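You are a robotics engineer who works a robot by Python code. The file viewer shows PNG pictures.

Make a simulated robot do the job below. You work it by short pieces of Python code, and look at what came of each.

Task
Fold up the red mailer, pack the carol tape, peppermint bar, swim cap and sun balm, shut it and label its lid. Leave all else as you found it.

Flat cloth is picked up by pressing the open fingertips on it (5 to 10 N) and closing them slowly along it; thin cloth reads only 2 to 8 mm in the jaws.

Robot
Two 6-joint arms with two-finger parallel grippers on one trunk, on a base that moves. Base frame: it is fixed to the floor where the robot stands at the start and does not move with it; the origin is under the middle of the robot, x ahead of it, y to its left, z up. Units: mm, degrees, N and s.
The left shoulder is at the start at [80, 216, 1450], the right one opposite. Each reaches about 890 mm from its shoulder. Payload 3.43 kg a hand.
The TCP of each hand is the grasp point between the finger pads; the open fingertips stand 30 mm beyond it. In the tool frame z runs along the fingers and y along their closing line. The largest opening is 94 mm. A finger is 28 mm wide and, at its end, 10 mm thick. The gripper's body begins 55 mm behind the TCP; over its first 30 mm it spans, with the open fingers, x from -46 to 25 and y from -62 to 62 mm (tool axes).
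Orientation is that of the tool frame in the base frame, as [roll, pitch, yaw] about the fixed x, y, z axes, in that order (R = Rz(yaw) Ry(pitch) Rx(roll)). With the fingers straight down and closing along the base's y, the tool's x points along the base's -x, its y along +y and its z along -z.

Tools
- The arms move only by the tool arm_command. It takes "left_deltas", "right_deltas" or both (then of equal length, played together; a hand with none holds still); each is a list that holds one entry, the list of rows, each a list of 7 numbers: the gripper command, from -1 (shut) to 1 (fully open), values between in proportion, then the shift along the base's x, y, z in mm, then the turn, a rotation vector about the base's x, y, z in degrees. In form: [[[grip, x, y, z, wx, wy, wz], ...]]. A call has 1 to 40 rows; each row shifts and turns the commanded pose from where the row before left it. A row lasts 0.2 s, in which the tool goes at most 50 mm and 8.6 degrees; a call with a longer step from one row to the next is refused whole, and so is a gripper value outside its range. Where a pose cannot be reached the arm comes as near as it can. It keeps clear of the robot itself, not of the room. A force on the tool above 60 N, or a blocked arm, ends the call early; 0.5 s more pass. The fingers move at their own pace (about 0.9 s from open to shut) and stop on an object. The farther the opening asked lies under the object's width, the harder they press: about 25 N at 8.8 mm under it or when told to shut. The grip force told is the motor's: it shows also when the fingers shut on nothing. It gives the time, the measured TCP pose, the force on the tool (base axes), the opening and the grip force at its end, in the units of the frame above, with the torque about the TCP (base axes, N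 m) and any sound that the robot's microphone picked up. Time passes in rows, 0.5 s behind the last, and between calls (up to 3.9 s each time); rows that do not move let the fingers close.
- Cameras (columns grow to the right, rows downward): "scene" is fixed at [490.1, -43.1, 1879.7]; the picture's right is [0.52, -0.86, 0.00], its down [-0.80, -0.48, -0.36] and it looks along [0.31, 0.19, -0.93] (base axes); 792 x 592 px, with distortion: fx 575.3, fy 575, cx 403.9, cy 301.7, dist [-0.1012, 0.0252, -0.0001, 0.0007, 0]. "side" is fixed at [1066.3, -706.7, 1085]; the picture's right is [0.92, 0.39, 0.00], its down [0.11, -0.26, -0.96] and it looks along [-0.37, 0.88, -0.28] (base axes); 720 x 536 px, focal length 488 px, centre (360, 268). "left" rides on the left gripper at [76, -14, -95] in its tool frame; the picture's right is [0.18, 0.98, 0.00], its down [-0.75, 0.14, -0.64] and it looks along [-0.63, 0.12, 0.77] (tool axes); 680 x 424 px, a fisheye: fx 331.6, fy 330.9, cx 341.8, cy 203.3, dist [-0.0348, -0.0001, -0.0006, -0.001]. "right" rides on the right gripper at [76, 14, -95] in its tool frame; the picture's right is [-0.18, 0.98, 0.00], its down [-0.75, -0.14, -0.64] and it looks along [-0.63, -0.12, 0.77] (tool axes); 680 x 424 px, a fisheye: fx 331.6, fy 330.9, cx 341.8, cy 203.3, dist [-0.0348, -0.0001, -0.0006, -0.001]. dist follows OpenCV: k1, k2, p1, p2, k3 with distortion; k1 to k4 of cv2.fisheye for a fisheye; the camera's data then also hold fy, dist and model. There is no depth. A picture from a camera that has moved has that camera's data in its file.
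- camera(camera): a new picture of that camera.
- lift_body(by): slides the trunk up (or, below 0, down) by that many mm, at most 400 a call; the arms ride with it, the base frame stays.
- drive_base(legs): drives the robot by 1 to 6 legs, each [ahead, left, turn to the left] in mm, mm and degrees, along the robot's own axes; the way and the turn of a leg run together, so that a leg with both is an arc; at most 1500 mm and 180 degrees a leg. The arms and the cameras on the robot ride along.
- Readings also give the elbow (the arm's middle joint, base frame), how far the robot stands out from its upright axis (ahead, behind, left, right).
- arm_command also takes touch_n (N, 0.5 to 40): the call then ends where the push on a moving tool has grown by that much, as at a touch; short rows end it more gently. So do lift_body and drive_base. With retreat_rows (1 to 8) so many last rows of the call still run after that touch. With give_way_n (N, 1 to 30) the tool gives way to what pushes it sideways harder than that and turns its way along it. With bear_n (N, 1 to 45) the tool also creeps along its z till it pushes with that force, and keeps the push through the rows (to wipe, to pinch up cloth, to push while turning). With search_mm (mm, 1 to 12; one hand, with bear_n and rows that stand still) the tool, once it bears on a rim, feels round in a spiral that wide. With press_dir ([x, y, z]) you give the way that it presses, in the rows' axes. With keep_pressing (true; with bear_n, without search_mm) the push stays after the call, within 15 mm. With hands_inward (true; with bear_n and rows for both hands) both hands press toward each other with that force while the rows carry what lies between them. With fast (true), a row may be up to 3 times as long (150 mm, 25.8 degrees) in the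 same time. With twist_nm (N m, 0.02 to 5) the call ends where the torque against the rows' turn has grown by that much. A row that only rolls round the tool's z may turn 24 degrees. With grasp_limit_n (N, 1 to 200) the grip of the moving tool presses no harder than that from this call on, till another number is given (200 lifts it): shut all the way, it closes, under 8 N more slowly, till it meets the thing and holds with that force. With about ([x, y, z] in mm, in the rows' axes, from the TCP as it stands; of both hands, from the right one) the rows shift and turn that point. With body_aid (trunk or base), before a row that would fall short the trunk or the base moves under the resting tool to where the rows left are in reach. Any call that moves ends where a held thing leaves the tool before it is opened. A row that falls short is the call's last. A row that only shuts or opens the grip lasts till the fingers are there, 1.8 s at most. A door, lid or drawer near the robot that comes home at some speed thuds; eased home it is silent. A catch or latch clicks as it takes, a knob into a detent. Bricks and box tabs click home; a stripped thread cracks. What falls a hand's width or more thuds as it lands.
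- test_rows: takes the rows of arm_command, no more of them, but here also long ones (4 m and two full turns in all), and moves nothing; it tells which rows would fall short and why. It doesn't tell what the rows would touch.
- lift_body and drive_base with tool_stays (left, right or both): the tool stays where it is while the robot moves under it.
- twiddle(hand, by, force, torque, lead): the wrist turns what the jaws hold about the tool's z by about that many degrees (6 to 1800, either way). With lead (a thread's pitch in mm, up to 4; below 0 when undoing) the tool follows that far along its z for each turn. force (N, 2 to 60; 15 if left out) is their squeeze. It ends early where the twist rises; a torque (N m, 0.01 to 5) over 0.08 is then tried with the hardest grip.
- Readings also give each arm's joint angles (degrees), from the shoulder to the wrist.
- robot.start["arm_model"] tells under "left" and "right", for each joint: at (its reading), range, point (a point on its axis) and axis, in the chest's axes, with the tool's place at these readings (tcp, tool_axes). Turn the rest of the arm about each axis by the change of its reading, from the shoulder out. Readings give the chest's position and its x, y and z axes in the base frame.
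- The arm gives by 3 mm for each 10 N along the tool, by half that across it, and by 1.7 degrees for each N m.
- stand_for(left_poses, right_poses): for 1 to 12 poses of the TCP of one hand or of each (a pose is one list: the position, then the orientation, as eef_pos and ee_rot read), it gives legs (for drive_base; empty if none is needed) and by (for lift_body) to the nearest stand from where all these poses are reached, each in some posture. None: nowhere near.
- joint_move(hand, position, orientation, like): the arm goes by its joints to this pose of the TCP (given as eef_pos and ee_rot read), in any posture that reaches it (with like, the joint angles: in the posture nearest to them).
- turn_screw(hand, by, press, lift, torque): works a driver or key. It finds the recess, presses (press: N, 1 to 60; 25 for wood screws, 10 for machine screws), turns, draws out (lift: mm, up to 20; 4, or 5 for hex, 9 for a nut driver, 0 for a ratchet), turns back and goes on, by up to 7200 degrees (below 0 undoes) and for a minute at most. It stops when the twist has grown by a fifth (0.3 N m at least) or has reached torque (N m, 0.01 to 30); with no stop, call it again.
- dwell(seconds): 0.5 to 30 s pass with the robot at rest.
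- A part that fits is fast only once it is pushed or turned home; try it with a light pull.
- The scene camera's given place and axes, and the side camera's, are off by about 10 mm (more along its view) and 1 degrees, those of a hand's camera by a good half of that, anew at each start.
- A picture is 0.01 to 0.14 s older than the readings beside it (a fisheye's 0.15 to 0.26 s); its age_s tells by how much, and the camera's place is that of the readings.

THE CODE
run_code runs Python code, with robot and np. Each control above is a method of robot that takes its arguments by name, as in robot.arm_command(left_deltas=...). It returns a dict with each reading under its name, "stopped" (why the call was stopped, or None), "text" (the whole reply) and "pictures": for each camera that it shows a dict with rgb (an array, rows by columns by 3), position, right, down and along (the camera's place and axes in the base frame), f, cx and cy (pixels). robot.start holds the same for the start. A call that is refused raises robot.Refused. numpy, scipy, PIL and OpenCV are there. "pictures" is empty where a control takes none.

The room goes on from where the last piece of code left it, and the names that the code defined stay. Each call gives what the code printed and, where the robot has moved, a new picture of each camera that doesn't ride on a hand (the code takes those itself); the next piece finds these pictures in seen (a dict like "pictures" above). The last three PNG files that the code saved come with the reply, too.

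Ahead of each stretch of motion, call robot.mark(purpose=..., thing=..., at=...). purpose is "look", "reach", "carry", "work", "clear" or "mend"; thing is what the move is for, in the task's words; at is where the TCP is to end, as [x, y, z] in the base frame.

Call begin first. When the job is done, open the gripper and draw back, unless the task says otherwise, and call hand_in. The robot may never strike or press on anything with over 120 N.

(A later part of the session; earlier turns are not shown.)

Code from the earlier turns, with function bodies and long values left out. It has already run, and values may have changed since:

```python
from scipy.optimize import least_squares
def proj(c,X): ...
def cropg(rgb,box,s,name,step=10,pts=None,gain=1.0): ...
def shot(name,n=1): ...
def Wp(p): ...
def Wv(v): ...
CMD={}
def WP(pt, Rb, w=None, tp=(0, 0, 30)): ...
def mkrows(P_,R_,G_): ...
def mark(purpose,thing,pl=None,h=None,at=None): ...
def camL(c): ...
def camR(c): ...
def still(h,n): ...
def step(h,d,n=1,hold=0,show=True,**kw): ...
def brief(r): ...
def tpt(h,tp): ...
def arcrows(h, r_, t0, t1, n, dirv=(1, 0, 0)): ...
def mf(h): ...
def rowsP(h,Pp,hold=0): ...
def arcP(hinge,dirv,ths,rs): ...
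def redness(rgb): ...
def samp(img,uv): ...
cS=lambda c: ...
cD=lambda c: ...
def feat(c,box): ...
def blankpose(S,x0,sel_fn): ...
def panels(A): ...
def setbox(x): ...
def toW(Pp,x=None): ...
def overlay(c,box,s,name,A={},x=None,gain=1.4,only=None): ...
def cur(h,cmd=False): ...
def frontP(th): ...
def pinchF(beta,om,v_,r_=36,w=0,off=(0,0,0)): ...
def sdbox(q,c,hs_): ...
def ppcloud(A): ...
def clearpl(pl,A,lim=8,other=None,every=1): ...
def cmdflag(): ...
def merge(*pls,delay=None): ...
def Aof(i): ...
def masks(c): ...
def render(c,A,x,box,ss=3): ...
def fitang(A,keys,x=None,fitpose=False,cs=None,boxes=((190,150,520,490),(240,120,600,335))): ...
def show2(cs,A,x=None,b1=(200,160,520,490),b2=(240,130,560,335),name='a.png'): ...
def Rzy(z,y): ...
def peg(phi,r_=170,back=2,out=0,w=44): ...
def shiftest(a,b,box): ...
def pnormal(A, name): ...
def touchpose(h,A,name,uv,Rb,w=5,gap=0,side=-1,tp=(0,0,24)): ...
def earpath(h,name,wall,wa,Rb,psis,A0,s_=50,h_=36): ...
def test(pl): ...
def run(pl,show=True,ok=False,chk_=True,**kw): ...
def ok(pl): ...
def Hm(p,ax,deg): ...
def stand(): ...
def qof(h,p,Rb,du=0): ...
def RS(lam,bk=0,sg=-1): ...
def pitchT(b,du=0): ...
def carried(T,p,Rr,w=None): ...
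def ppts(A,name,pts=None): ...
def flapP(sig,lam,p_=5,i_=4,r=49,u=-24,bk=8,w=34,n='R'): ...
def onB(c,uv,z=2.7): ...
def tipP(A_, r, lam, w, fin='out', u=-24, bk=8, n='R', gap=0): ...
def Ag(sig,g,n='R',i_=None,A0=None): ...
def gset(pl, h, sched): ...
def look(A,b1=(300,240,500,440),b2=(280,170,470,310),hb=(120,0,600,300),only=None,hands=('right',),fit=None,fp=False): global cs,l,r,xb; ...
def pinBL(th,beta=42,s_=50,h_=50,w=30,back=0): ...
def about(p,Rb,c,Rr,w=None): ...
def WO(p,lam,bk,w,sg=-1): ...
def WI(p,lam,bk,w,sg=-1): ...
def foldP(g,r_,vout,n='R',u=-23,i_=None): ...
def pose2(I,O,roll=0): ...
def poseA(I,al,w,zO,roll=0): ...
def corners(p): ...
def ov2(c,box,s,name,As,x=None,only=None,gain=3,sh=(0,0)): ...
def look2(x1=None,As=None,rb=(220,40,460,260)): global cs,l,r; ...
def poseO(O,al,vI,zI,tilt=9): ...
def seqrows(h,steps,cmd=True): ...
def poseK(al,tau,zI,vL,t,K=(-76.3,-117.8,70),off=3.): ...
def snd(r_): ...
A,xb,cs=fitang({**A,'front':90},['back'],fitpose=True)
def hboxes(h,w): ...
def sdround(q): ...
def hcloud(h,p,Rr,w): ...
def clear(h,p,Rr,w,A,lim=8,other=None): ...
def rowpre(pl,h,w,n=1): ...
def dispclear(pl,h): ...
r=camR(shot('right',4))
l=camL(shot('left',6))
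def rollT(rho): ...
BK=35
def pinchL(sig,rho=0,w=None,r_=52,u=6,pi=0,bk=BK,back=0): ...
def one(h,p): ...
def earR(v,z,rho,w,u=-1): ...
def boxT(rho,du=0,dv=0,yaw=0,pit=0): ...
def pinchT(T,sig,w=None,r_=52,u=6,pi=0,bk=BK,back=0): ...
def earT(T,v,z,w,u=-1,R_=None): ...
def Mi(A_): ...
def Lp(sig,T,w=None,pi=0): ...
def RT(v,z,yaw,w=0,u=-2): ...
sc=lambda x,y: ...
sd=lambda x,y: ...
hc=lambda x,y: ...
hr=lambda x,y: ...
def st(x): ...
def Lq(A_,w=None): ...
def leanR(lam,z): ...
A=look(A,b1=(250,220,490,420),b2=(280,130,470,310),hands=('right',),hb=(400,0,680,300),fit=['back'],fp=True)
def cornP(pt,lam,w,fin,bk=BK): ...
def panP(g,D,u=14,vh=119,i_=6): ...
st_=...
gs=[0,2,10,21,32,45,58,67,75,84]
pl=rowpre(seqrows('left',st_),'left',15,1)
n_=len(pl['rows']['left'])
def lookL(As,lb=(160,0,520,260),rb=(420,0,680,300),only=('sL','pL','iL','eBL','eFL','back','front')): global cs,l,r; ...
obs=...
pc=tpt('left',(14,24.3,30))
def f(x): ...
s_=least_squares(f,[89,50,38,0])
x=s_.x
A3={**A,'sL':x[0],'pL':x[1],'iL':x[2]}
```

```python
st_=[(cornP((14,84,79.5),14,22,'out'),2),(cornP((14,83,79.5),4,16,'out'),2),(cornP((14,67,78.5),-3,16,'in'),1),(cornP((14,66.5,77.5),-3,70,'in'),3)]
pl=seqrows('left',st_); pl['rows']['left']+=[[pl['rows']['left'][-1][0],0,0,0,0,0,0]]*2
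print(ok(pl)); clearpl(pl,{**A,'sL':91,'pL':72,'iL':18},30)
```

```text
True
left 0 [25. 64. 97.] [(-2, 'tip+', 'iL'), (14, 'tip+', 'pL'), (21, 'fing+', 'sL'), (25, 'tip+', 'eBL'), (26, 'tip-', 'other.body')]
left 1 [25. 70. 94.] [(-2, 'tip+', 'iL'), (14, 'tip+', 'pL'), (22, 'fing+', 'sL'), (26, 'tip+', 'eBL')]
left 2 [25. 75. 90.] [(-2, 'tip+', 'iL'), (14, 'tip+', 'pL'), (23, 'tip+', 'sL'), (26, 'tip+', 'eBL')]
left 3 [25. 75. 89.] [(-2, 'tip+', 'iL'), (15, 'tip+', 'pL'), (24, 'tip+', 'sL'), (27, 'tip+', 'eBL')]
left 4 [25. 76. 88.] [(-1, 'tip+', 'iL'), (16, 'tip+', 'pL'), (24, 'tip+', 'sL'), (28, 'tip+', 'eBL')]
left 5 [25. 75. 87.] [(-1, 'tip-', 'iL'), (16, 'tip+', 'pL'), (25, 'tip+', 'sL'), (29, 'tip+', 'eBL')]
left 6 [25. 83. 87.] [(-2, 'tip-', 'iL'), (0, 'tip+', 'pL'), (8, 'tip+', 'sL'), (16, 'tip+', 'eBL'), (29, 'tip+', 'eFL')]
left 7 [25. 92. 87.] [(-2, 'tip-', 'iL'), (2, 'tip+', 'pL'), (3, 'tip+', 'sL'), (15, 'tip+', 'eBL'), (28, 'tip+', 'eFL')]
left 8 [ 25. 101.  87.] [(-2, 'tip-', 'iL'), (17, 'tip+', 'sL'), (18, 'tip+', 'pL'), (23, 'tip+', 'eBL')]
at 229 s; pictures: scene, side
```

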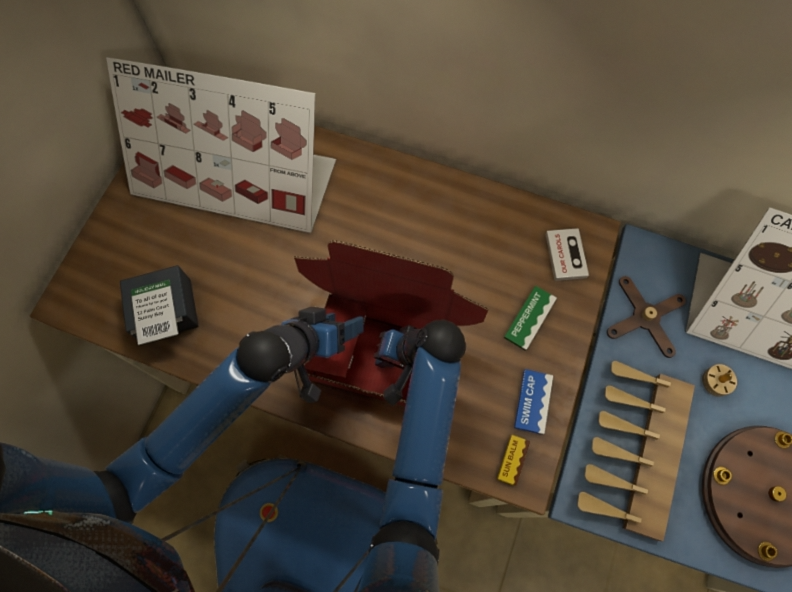

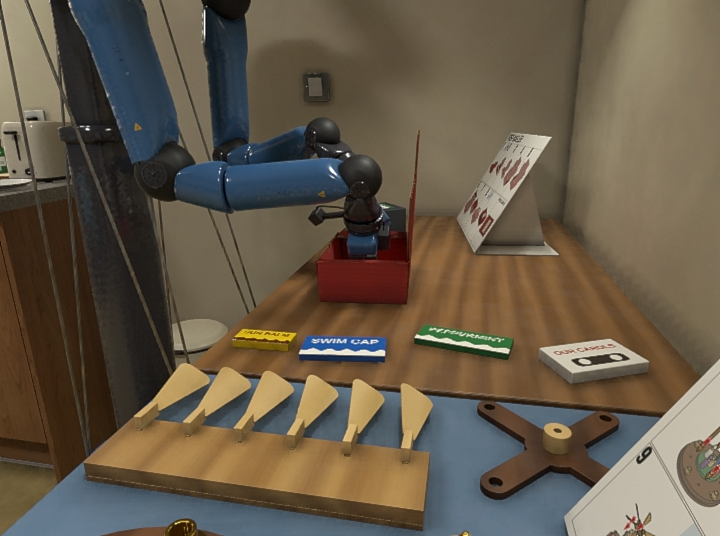

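```python
st_=[(cornP((14,84,80),14,22,'out'),2),(cornP((14,83,80),5,16,'out'),2),(cornP((14,67,79.5),-3,16,'in'),1),(cornP((14,66,79.5),-5,40,'in'),2),(cornP((14,65,78.5),-4,70,'in'),2)]
pl=seqrows('left',st_); pl['rows']['left']+=[[pl['rows']['left'][-1][0],0,0,0,0,0,0]]*2
mark('work','red mailer: fold the left inner wall over',pl,'left'); r_=run(pl); print(mf('left'))
lookL([{**A,'sL':90,'pL':72,'iL':18}],lb=(280,0,680,280))
```

```text
t 231.4 stopped: None
  left tip [24.6 98.5 89.5] z [0.579, 0.059, -0.813] F [1.1 0.6 2.1] T [-0.04, -0.04, 0.05] w 70.6 0.1 q [-36.  -5. 112. -25. -82.  37.]
  right tip [-4.  -2.1  6.3] z [0.007, 0.454, -0.891] F [ 0.6  1.5 10.7] T [0.12, -0.03, -0.01] w 0.0 17.9 q [ -9.   4.  90.  27. -91.   6.]
[ 0.5 -0.2  1.6]
at 231 s; pictures: scene, side, a.png, b.png, c.png
```

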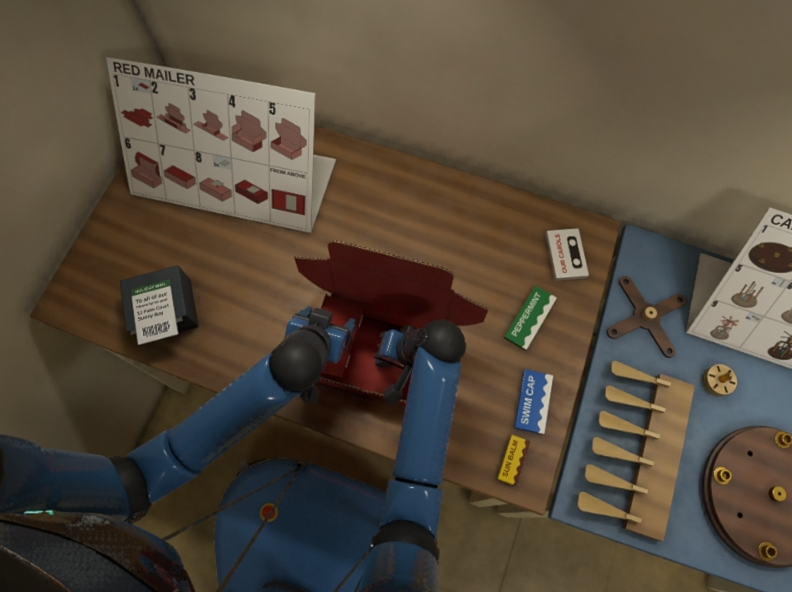

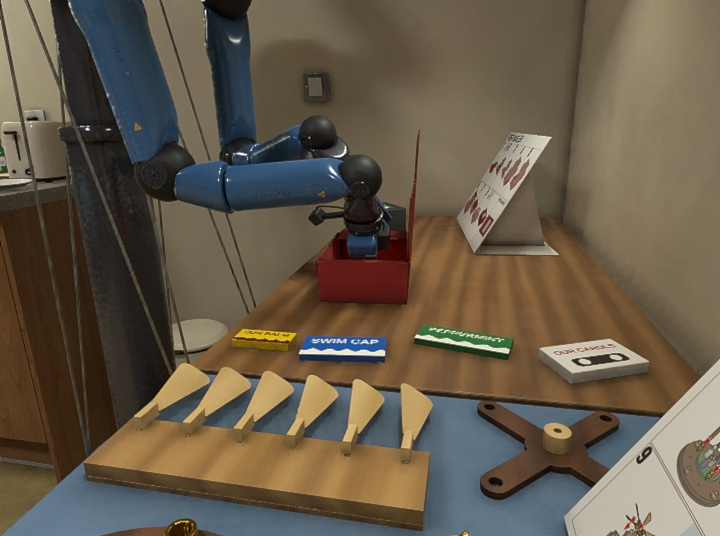

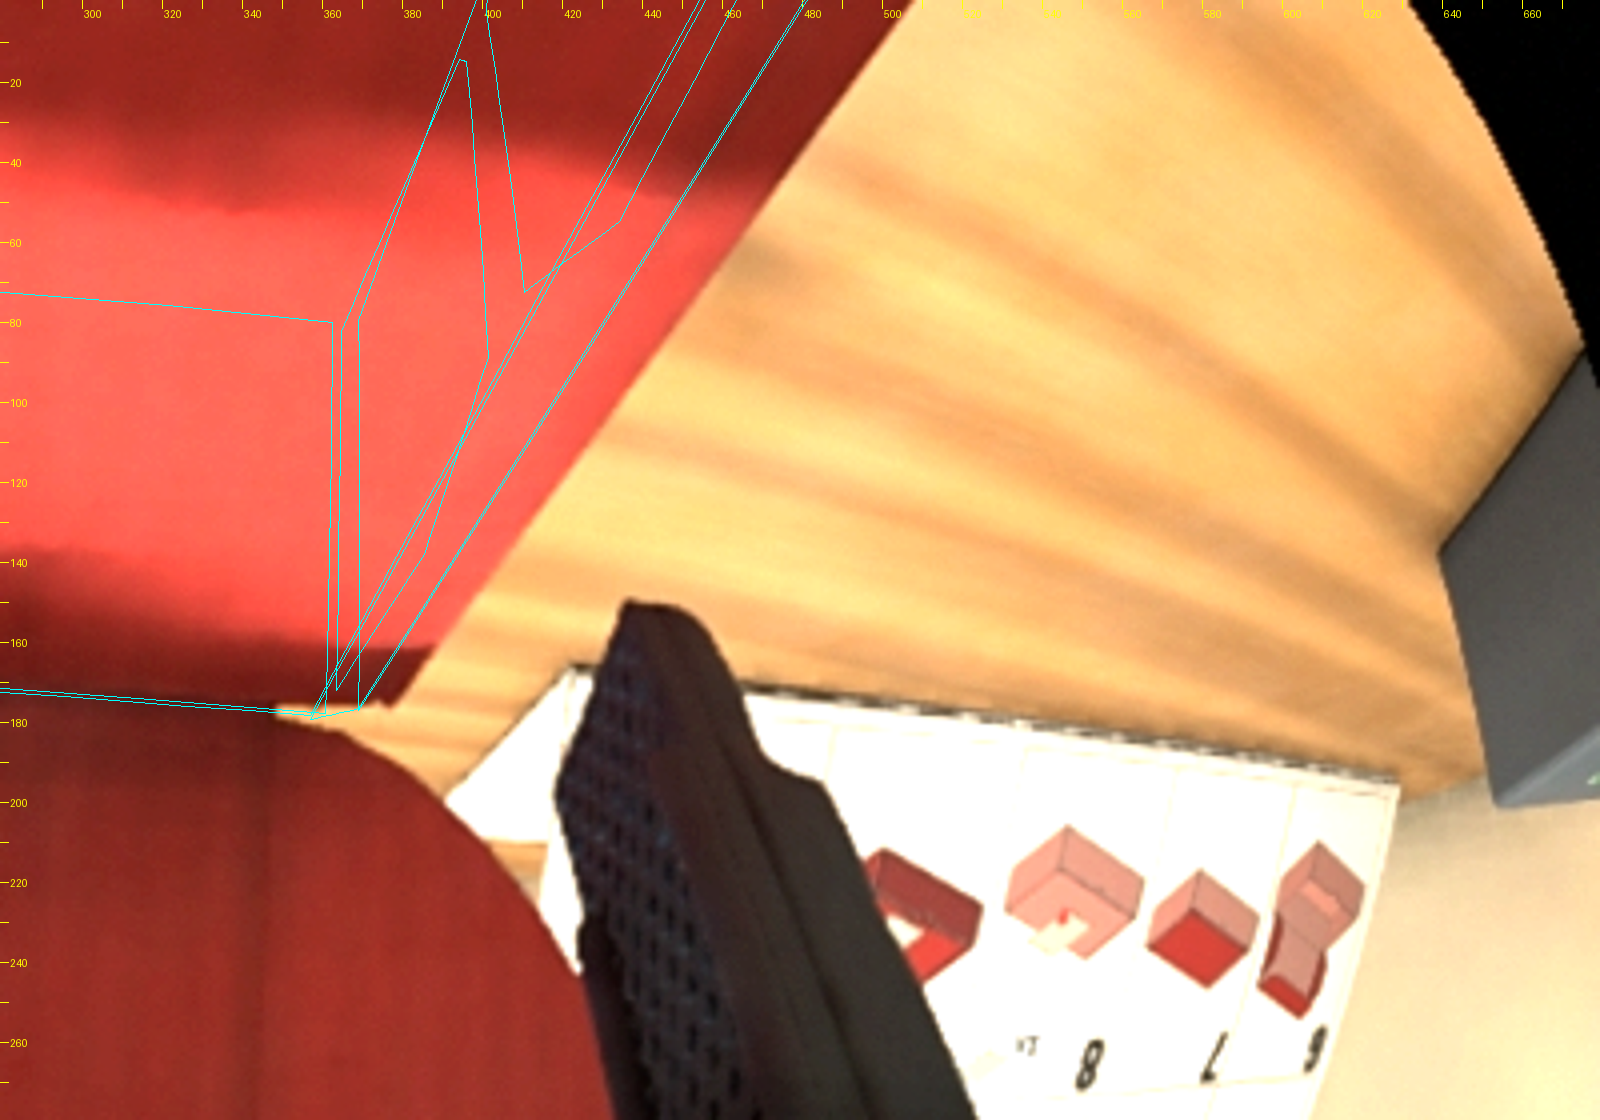

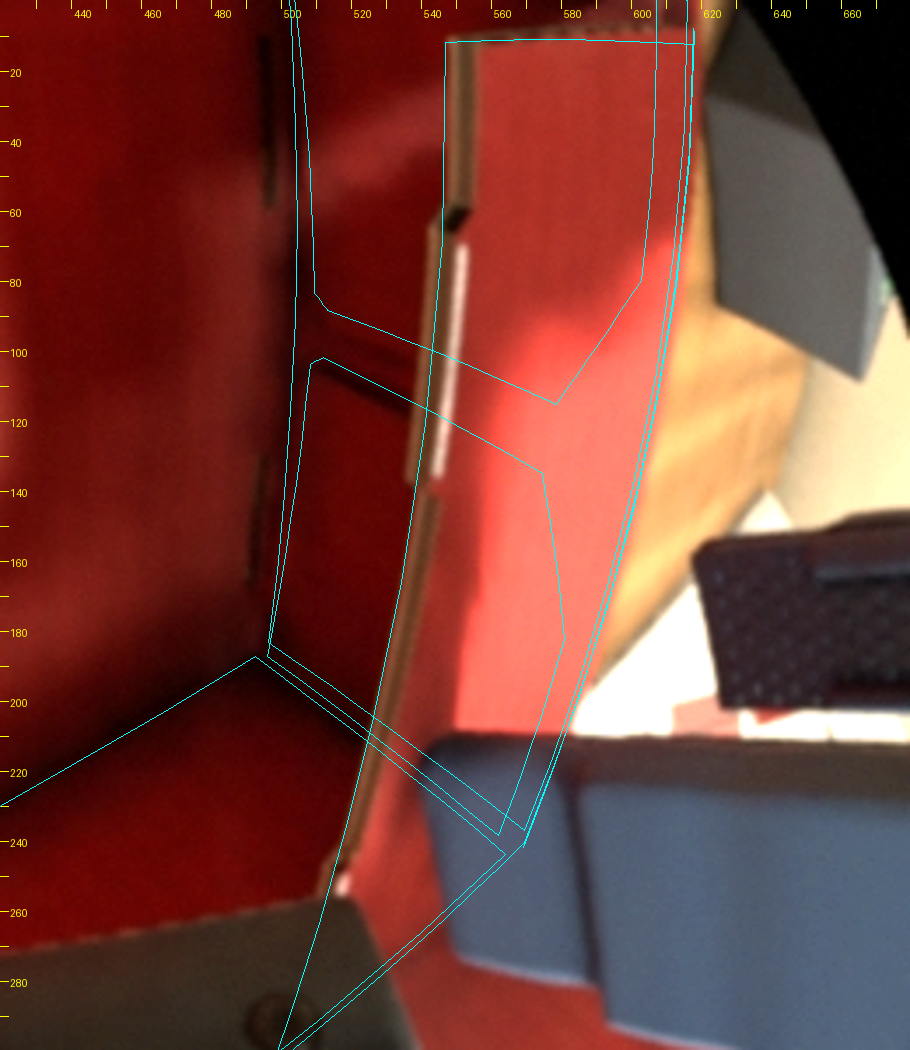

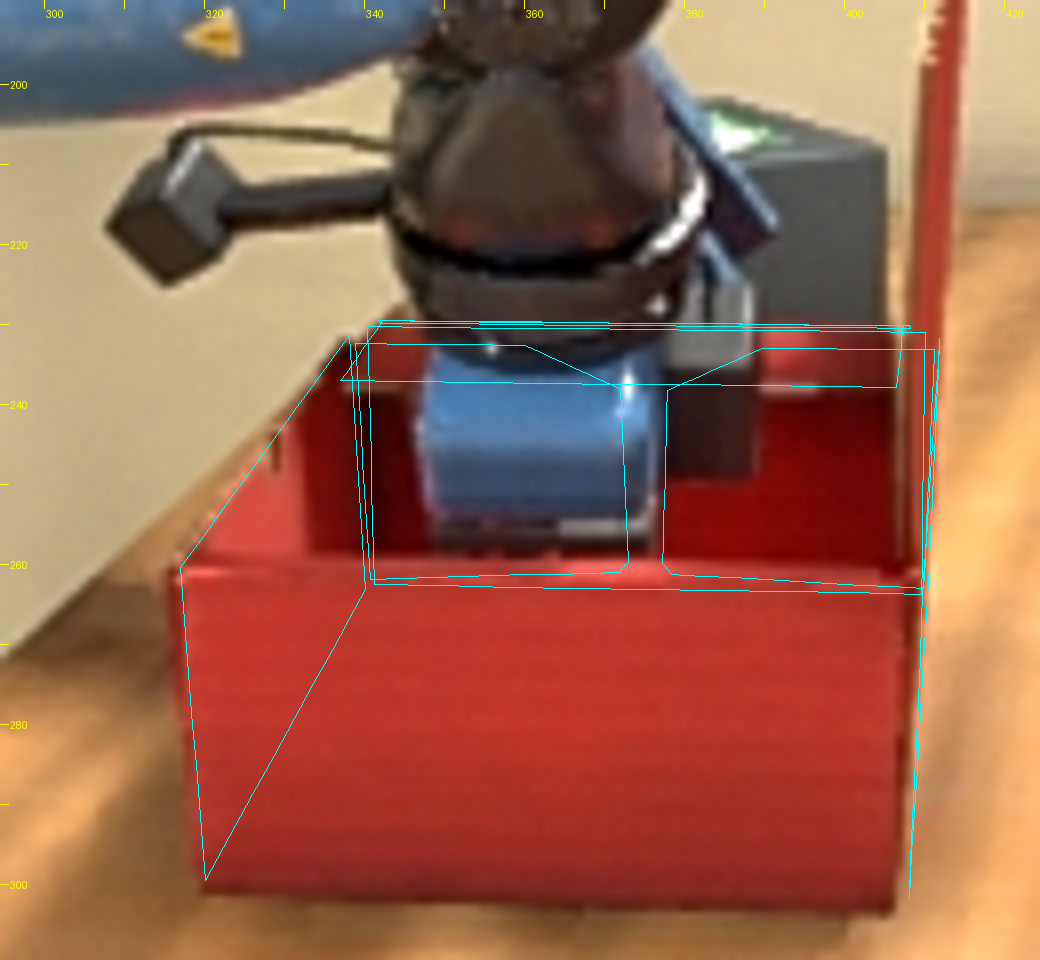

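```python
def foldL(g,r_,vo,lam,u=14,ih=(111.5,76.3)):
    b=np.radians(g); I=np.array([u,ih[0]-r_*np.sin(b)+1.35*np.cos(b),ih[1]+r_*np.cos(b)+1.35*np.sin(b)])
    return cornP(I,lam,(vo-I[1])/np.cos(np.radians(lam)),'in')
st_=[(foldL(100,49,131,3),2),(foldL(110,50,124,9,15),2),(foldL(122,52,121.5,9,16),2),(foldL(136,55,121.5,9,18),2),(foldL(152,58,122,6,20),2)]
for p,n_ in st_: print([ (p[0]+p[1]@[14,k*p[2]/2,30]).round(0).tolist() for k in(-1,1)],round(p[2]))
pl=seqrows('left',st_); pl['rows']['left']+=[[pl['rows']['left'][-1][0],0,0,0,0,0,0]]*2
gs=[90,95,100,105,110,116,122,129,136,144,152]
print(ok(pl)); clearpl(pl,lambda i:{**A,'sL':90,'pL':80,'iL':gs[i]-80},12)
```

```text
[[14.0, 63.0, 69.0], [14.0, 131.0, 66.0]] 68
[[15.0, 64.0, 60.0], [15.0, 124.0, 51.0]] 61
[[16.0, 67.0, 50.0], [16.0, 121.0, 41.0]] 55
[[18.0, 72.0, 38.0], [18.0, 122.0, 30.0]] 50
[[20.0, 83.0, 26.0], [20.0, 122.0, 22.0]] 39
True
left 0 [25. 99. 89.] [(-2, 'tip-', 'iL')]
left 1 [25. 98. 82.] [(-1, 'tip-', 'iL'), (12, 'tip+', 'sL')]
left 2 [25. 97. 75.] [(-2, 'tip-', 'iL'), (10, 'tip+', 'sL'), (11, 'tip+', 'eBL'), (12, 'tip+', 'pL')]
left 3 [26. 96. 69.] [(-2, 'tip-', 'iL'), (6, 'tip+', 'sL'), (7, 'fing+', 'pL'), (7, 'tip+', 'eBL')]
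left 4 [26. 95. 64.] [(-2, 'tip-', 'iL'), (3, 'tip+', 'sL'), (4, 'tip+', 'eBL'), (6, 'fing+', 'pL')]
left 5 [27. 95. 59.] [(-1, 'tip-', 'iL'), (2, 'tip+', 'sL'), (3, 'tip+', 'eBL'), (5, 'fing+', 'pL'), (10, 'fing+', 'eFL')]
left 6 [27. 95. 53.] [(0, 'tip-', 'iL'), (1, 'tip+', 'eBL'), (1, 'tip+', 'sL'), (5, 'fing+', 'pL'), (7, 'fing+', 'eFL')]
left 7 [28. 97. 48.] [(0, 'tip-', 'iL'), (1, 'tip+', 'sL'), (2, 'tip+', 'eBL'), (5, 'fing+', 'eFL'), (6, 'fing+', 'pL')]
left 8 [29. 98. 42.] [(-1, 'tip-', 'iL'), (1, 'tip+', 'sL'), (2, 'tip+', 'eBL'), (4, 'fing+', 'eFL'), (6, 'fing+', 'pL')]
left 9 [ 30. 101.  37.] [(-2, 'tip-', 'iL'), (1, 'fing+', 'eBL'), (1, 'tip+', 'sL'), (3, 'fing+', 'eFL'), (6, 'fing+', 'pL')]
left 10 [ 31. 103.  32.] [(-1, 'tip-', 'iL'), (1, 'fing+', 'eBL'), (1, 'fing+', 'sL'), (3, 'fing+', 'eFL'), (5, 'fing+', 'pL')]
at 231 s; pictures: scene, side
```

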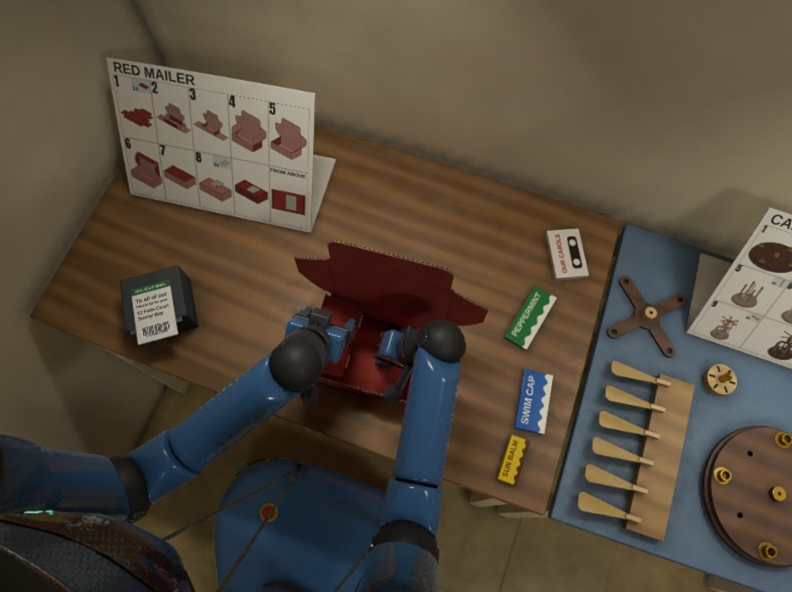

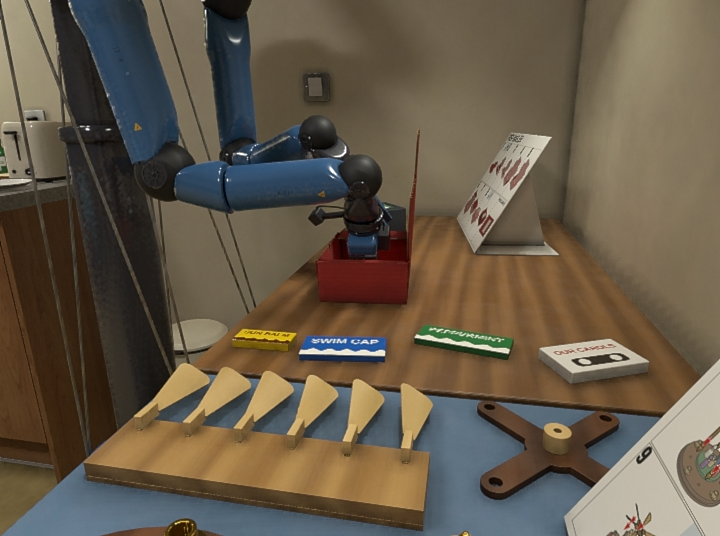

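```python
pl=gset(seqrows('left',st_),'left',[(0,70),(1,66.5),(2,63),(3,59.5),(5,55),(6,51),(8,45),(9,39)]); pl['rows']['left']+=[[pl['rows']['left'][-1][0],0,0,0,0,0,0]]*2
mark('work','red mailer: fold the left inner wall down',pl,'left'); r_=run(pl); print(mf('left'),mf('right'),snd(r_))
lookL([{**A,'sL':90,'pL':80,'iL':72}],lb=(200,0,600,300))
```

```text
t 233.9 stopped: None
  left tip [ 30.9 102.9  32.4] z [0.575, -0.086, -0.813] F [-0.6 -1.4  1.4] T [-0.07, 0.04, -0.01] w 39.9 1.2 q [-30.  -9. 105. -16. -65.  39.]
  right tip [-4.  -2.2  6.3] z [0.007, 0.454, -0.891] F [ 0.9  1.5 10.8] T [0.07, -0.01, -0.02] w 0.0 18.3 q [ -9.   4.  90.  27. -91.   6.]
[-0.3 -1.8  1.5] [ 0.5  1.7 10.8] []
at 234 s; pictures: scene, side, a.png, b.png, c.png
```

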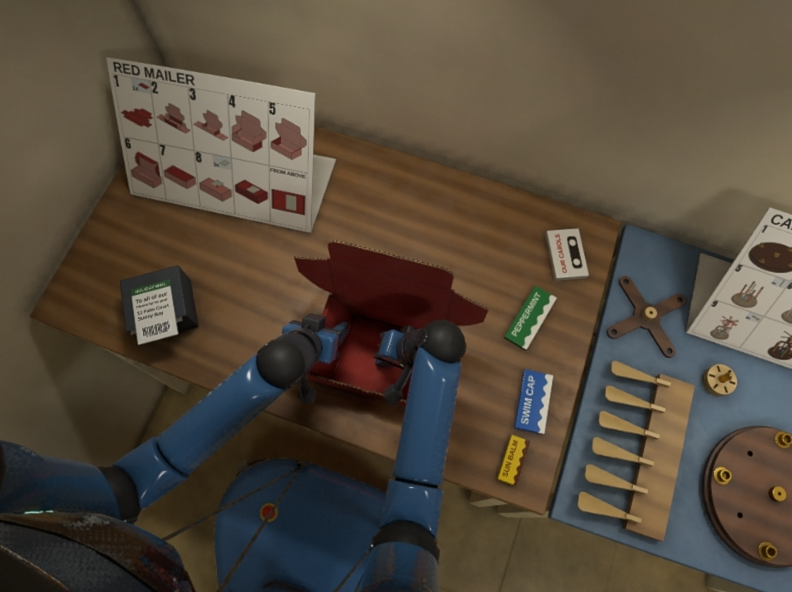

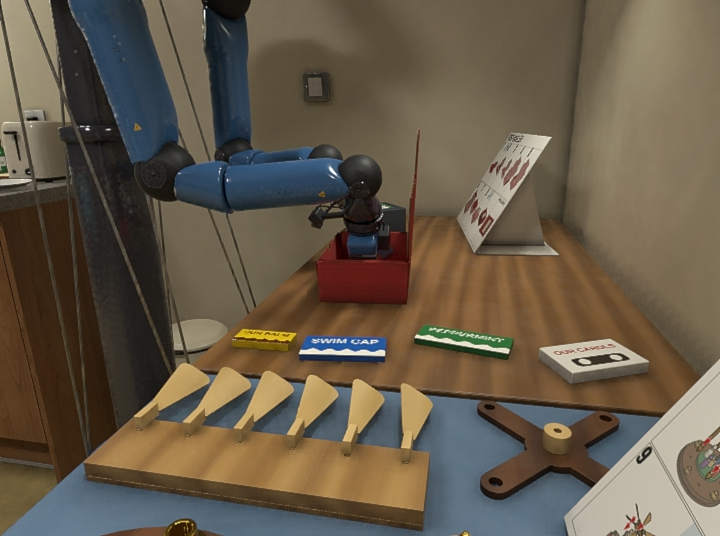

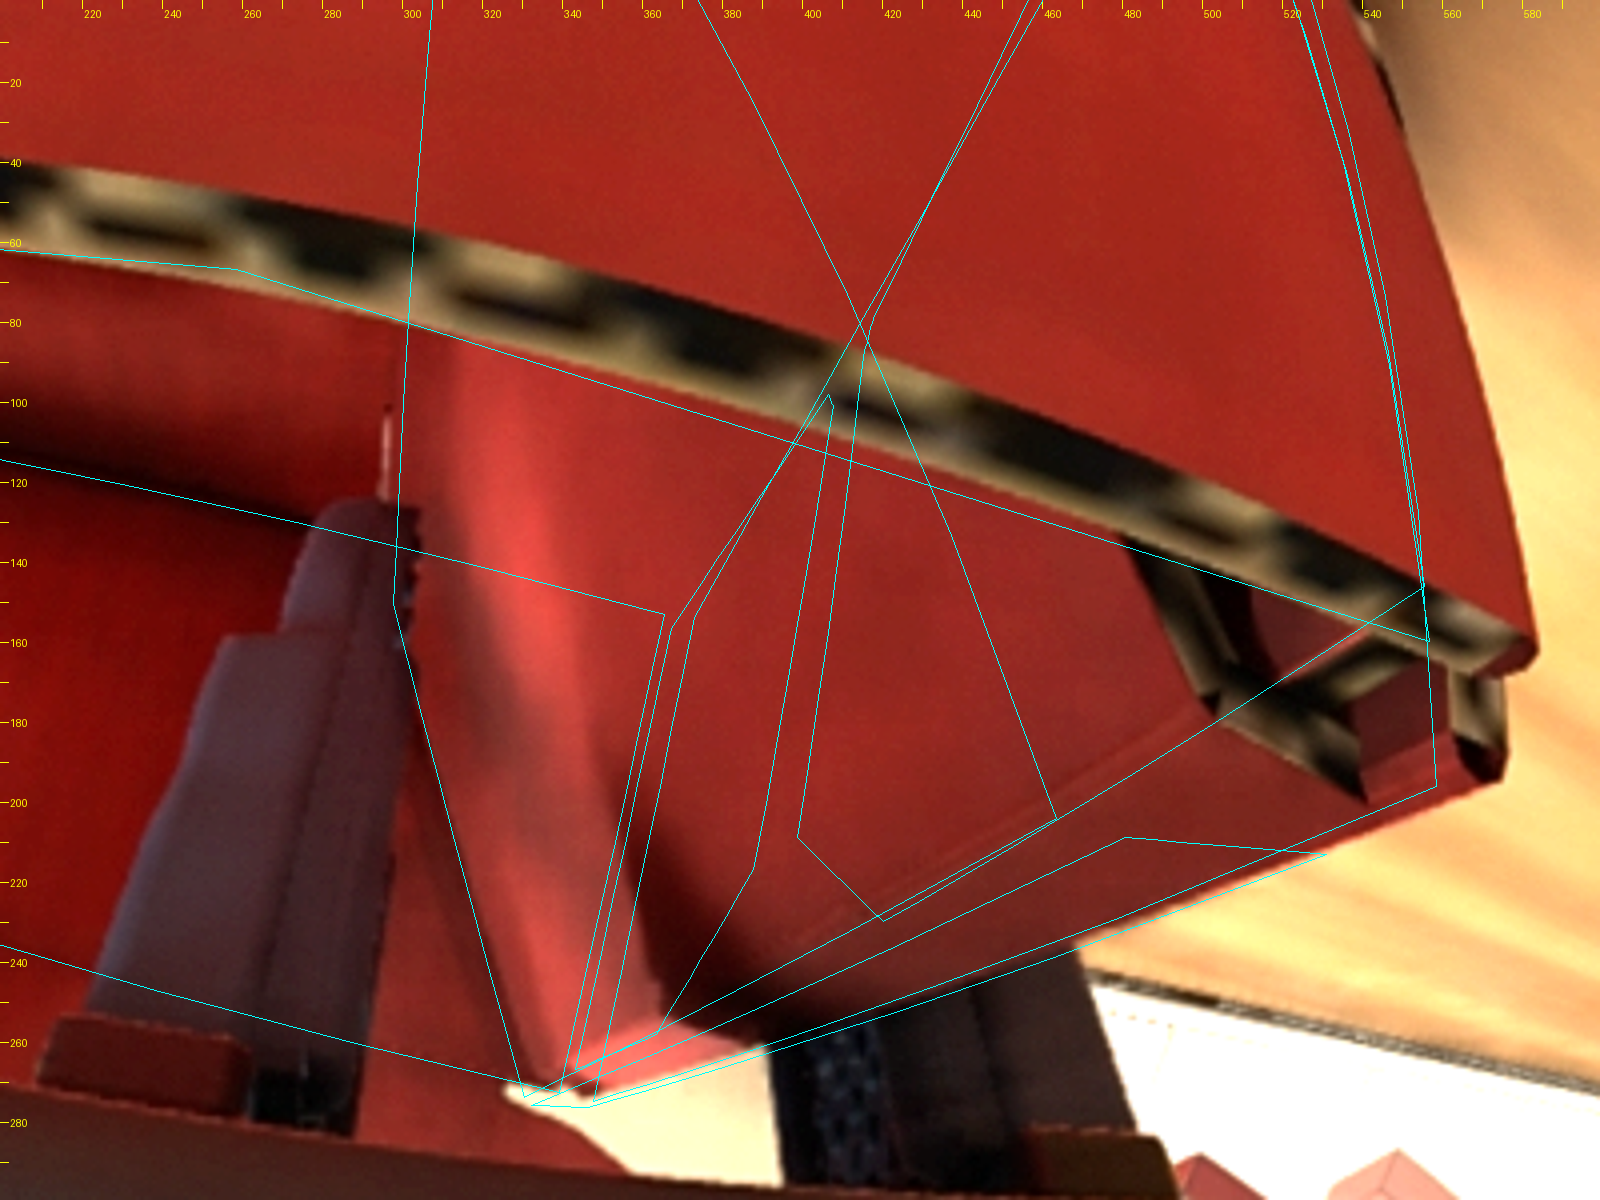

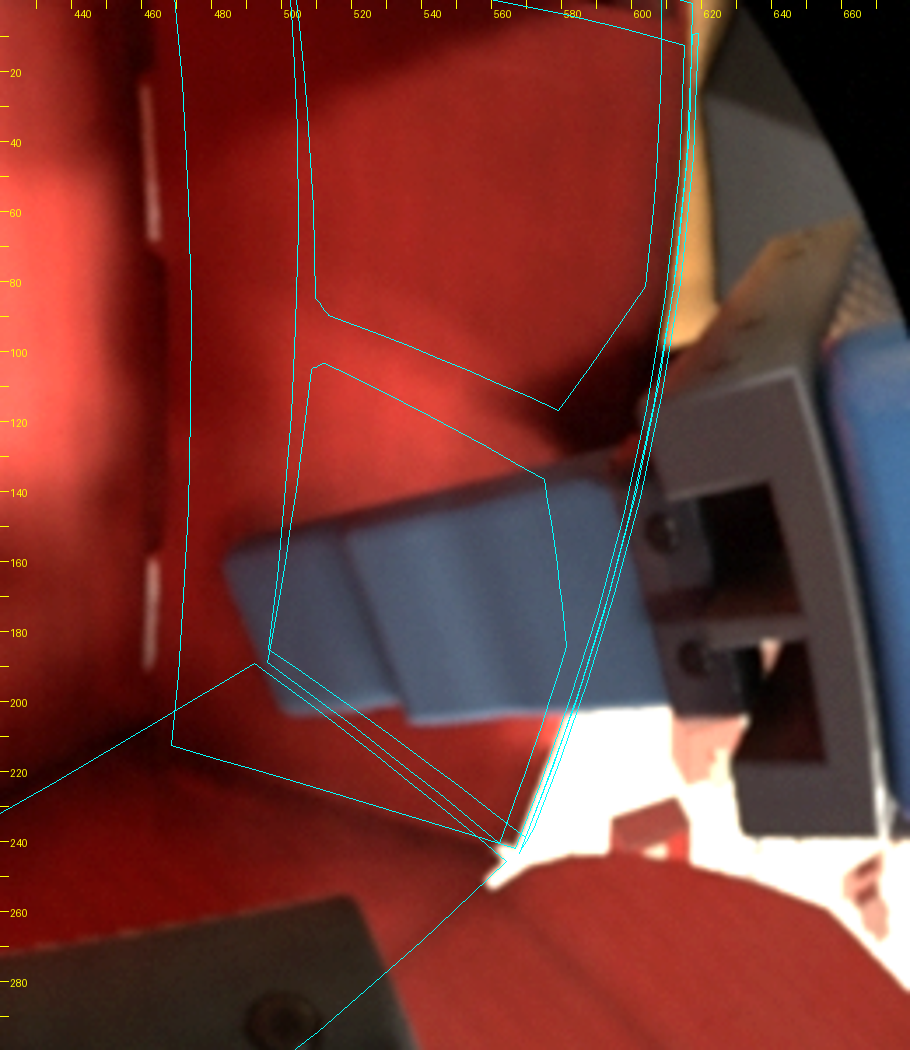

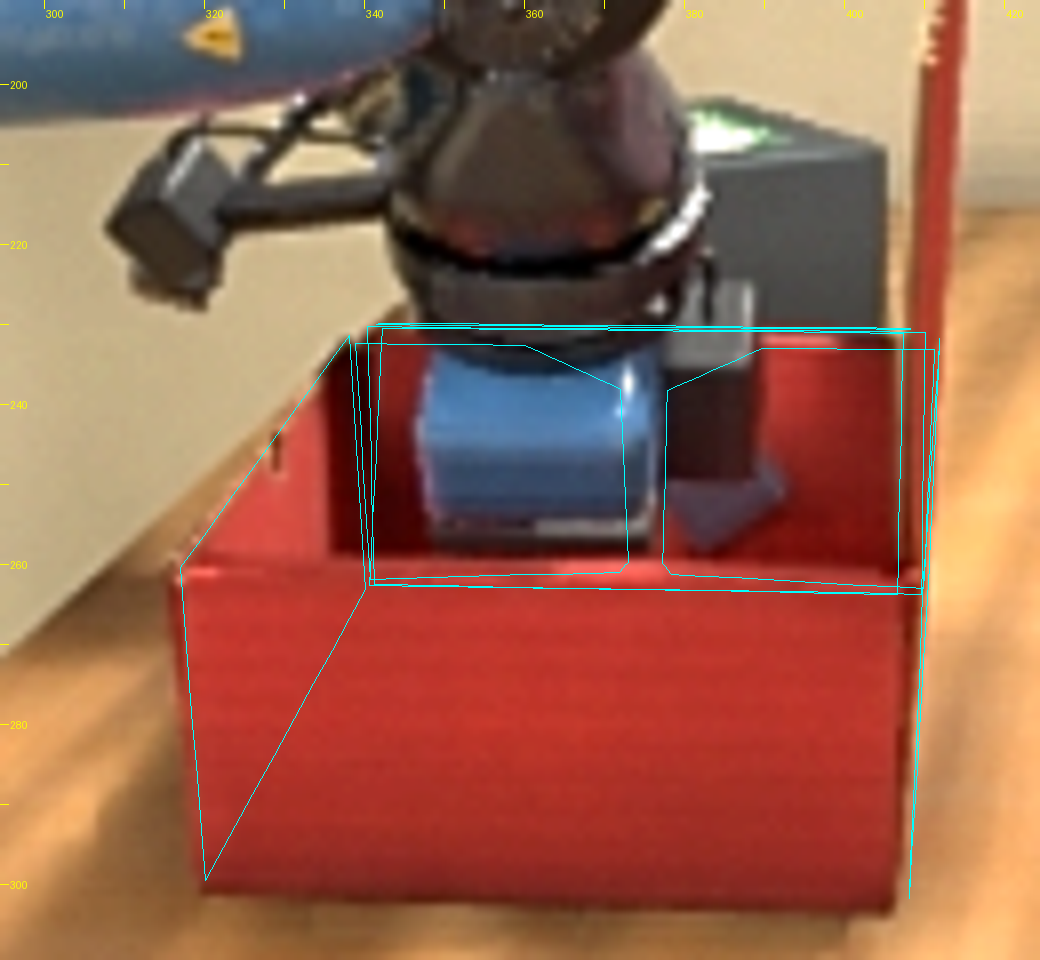

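```python
def midL(v,z,lam,w,u=17,bk=BK): return WP((u,v,z),RS(lam,bk,1),w,(14,0,30))
st_=[(midL(107.5,21,4,29,19),2),(midL(112,19,1.5,20,18),2),(midL(115.5,17.5,-1.5,13,17),2)]
pl=gset(seqrows('left',st_),'left',[(0,34),(1,29),(2,24.5),(3,20),(4,16),(5,10)]); pl['rows']['left']+=[[pl['rows']['left'][-1][0],0,0,0,0,0,0]]*3
Af={**A,'sL':90,'pL':88,'iL':92,'eFL':90,'eBL':90,'front':87}
print(clear('left',*midL(115.5,12,-1.5,15,17),Af,16))
mark('work','red mailer: press the left inner wall against the ears',pl,'left'); r_=run(pl); print(mf('left'),mf('right'),snd(r_))
lookL([Af],lb=(200,0,600,300))
```

```text
[(-3, 'body', 'pL'), (-2, 'body', 'iL'), (-2, 'fing+', 'sL'), (1, 'fing+', 'eBL'), (1, 'fing+', 'eFL'), (9, 'tip-', 'base'), (12, 'tip-', 'table'), (15, 'cam', 'front')]
t 236.0 stopped: None
  left tip [ 30.  110.9  30.2] z [0.589, -0.011, -0.808] F [ 3.1 -8.7  9.7] T [-1.13, -0.16, -0.26] w 22.3 21.1 q [-31.  -8. 104. -21. -67.  39.]
  right tip [-4.3 -2.2  6.3] z [0.006, 0.454, -0.891] F [ 1.6  2.8 11.3] T [0.14, -0.01, 0.01] w 0.0 18.3 q [ -9.   4.  90.  27. -91.   6.]
[ 2.6 -8.6 10. ] [ 0.8  3.3 11. ] []
at 236 s; pictures: scene, side, a.png, b.png, c.png
```

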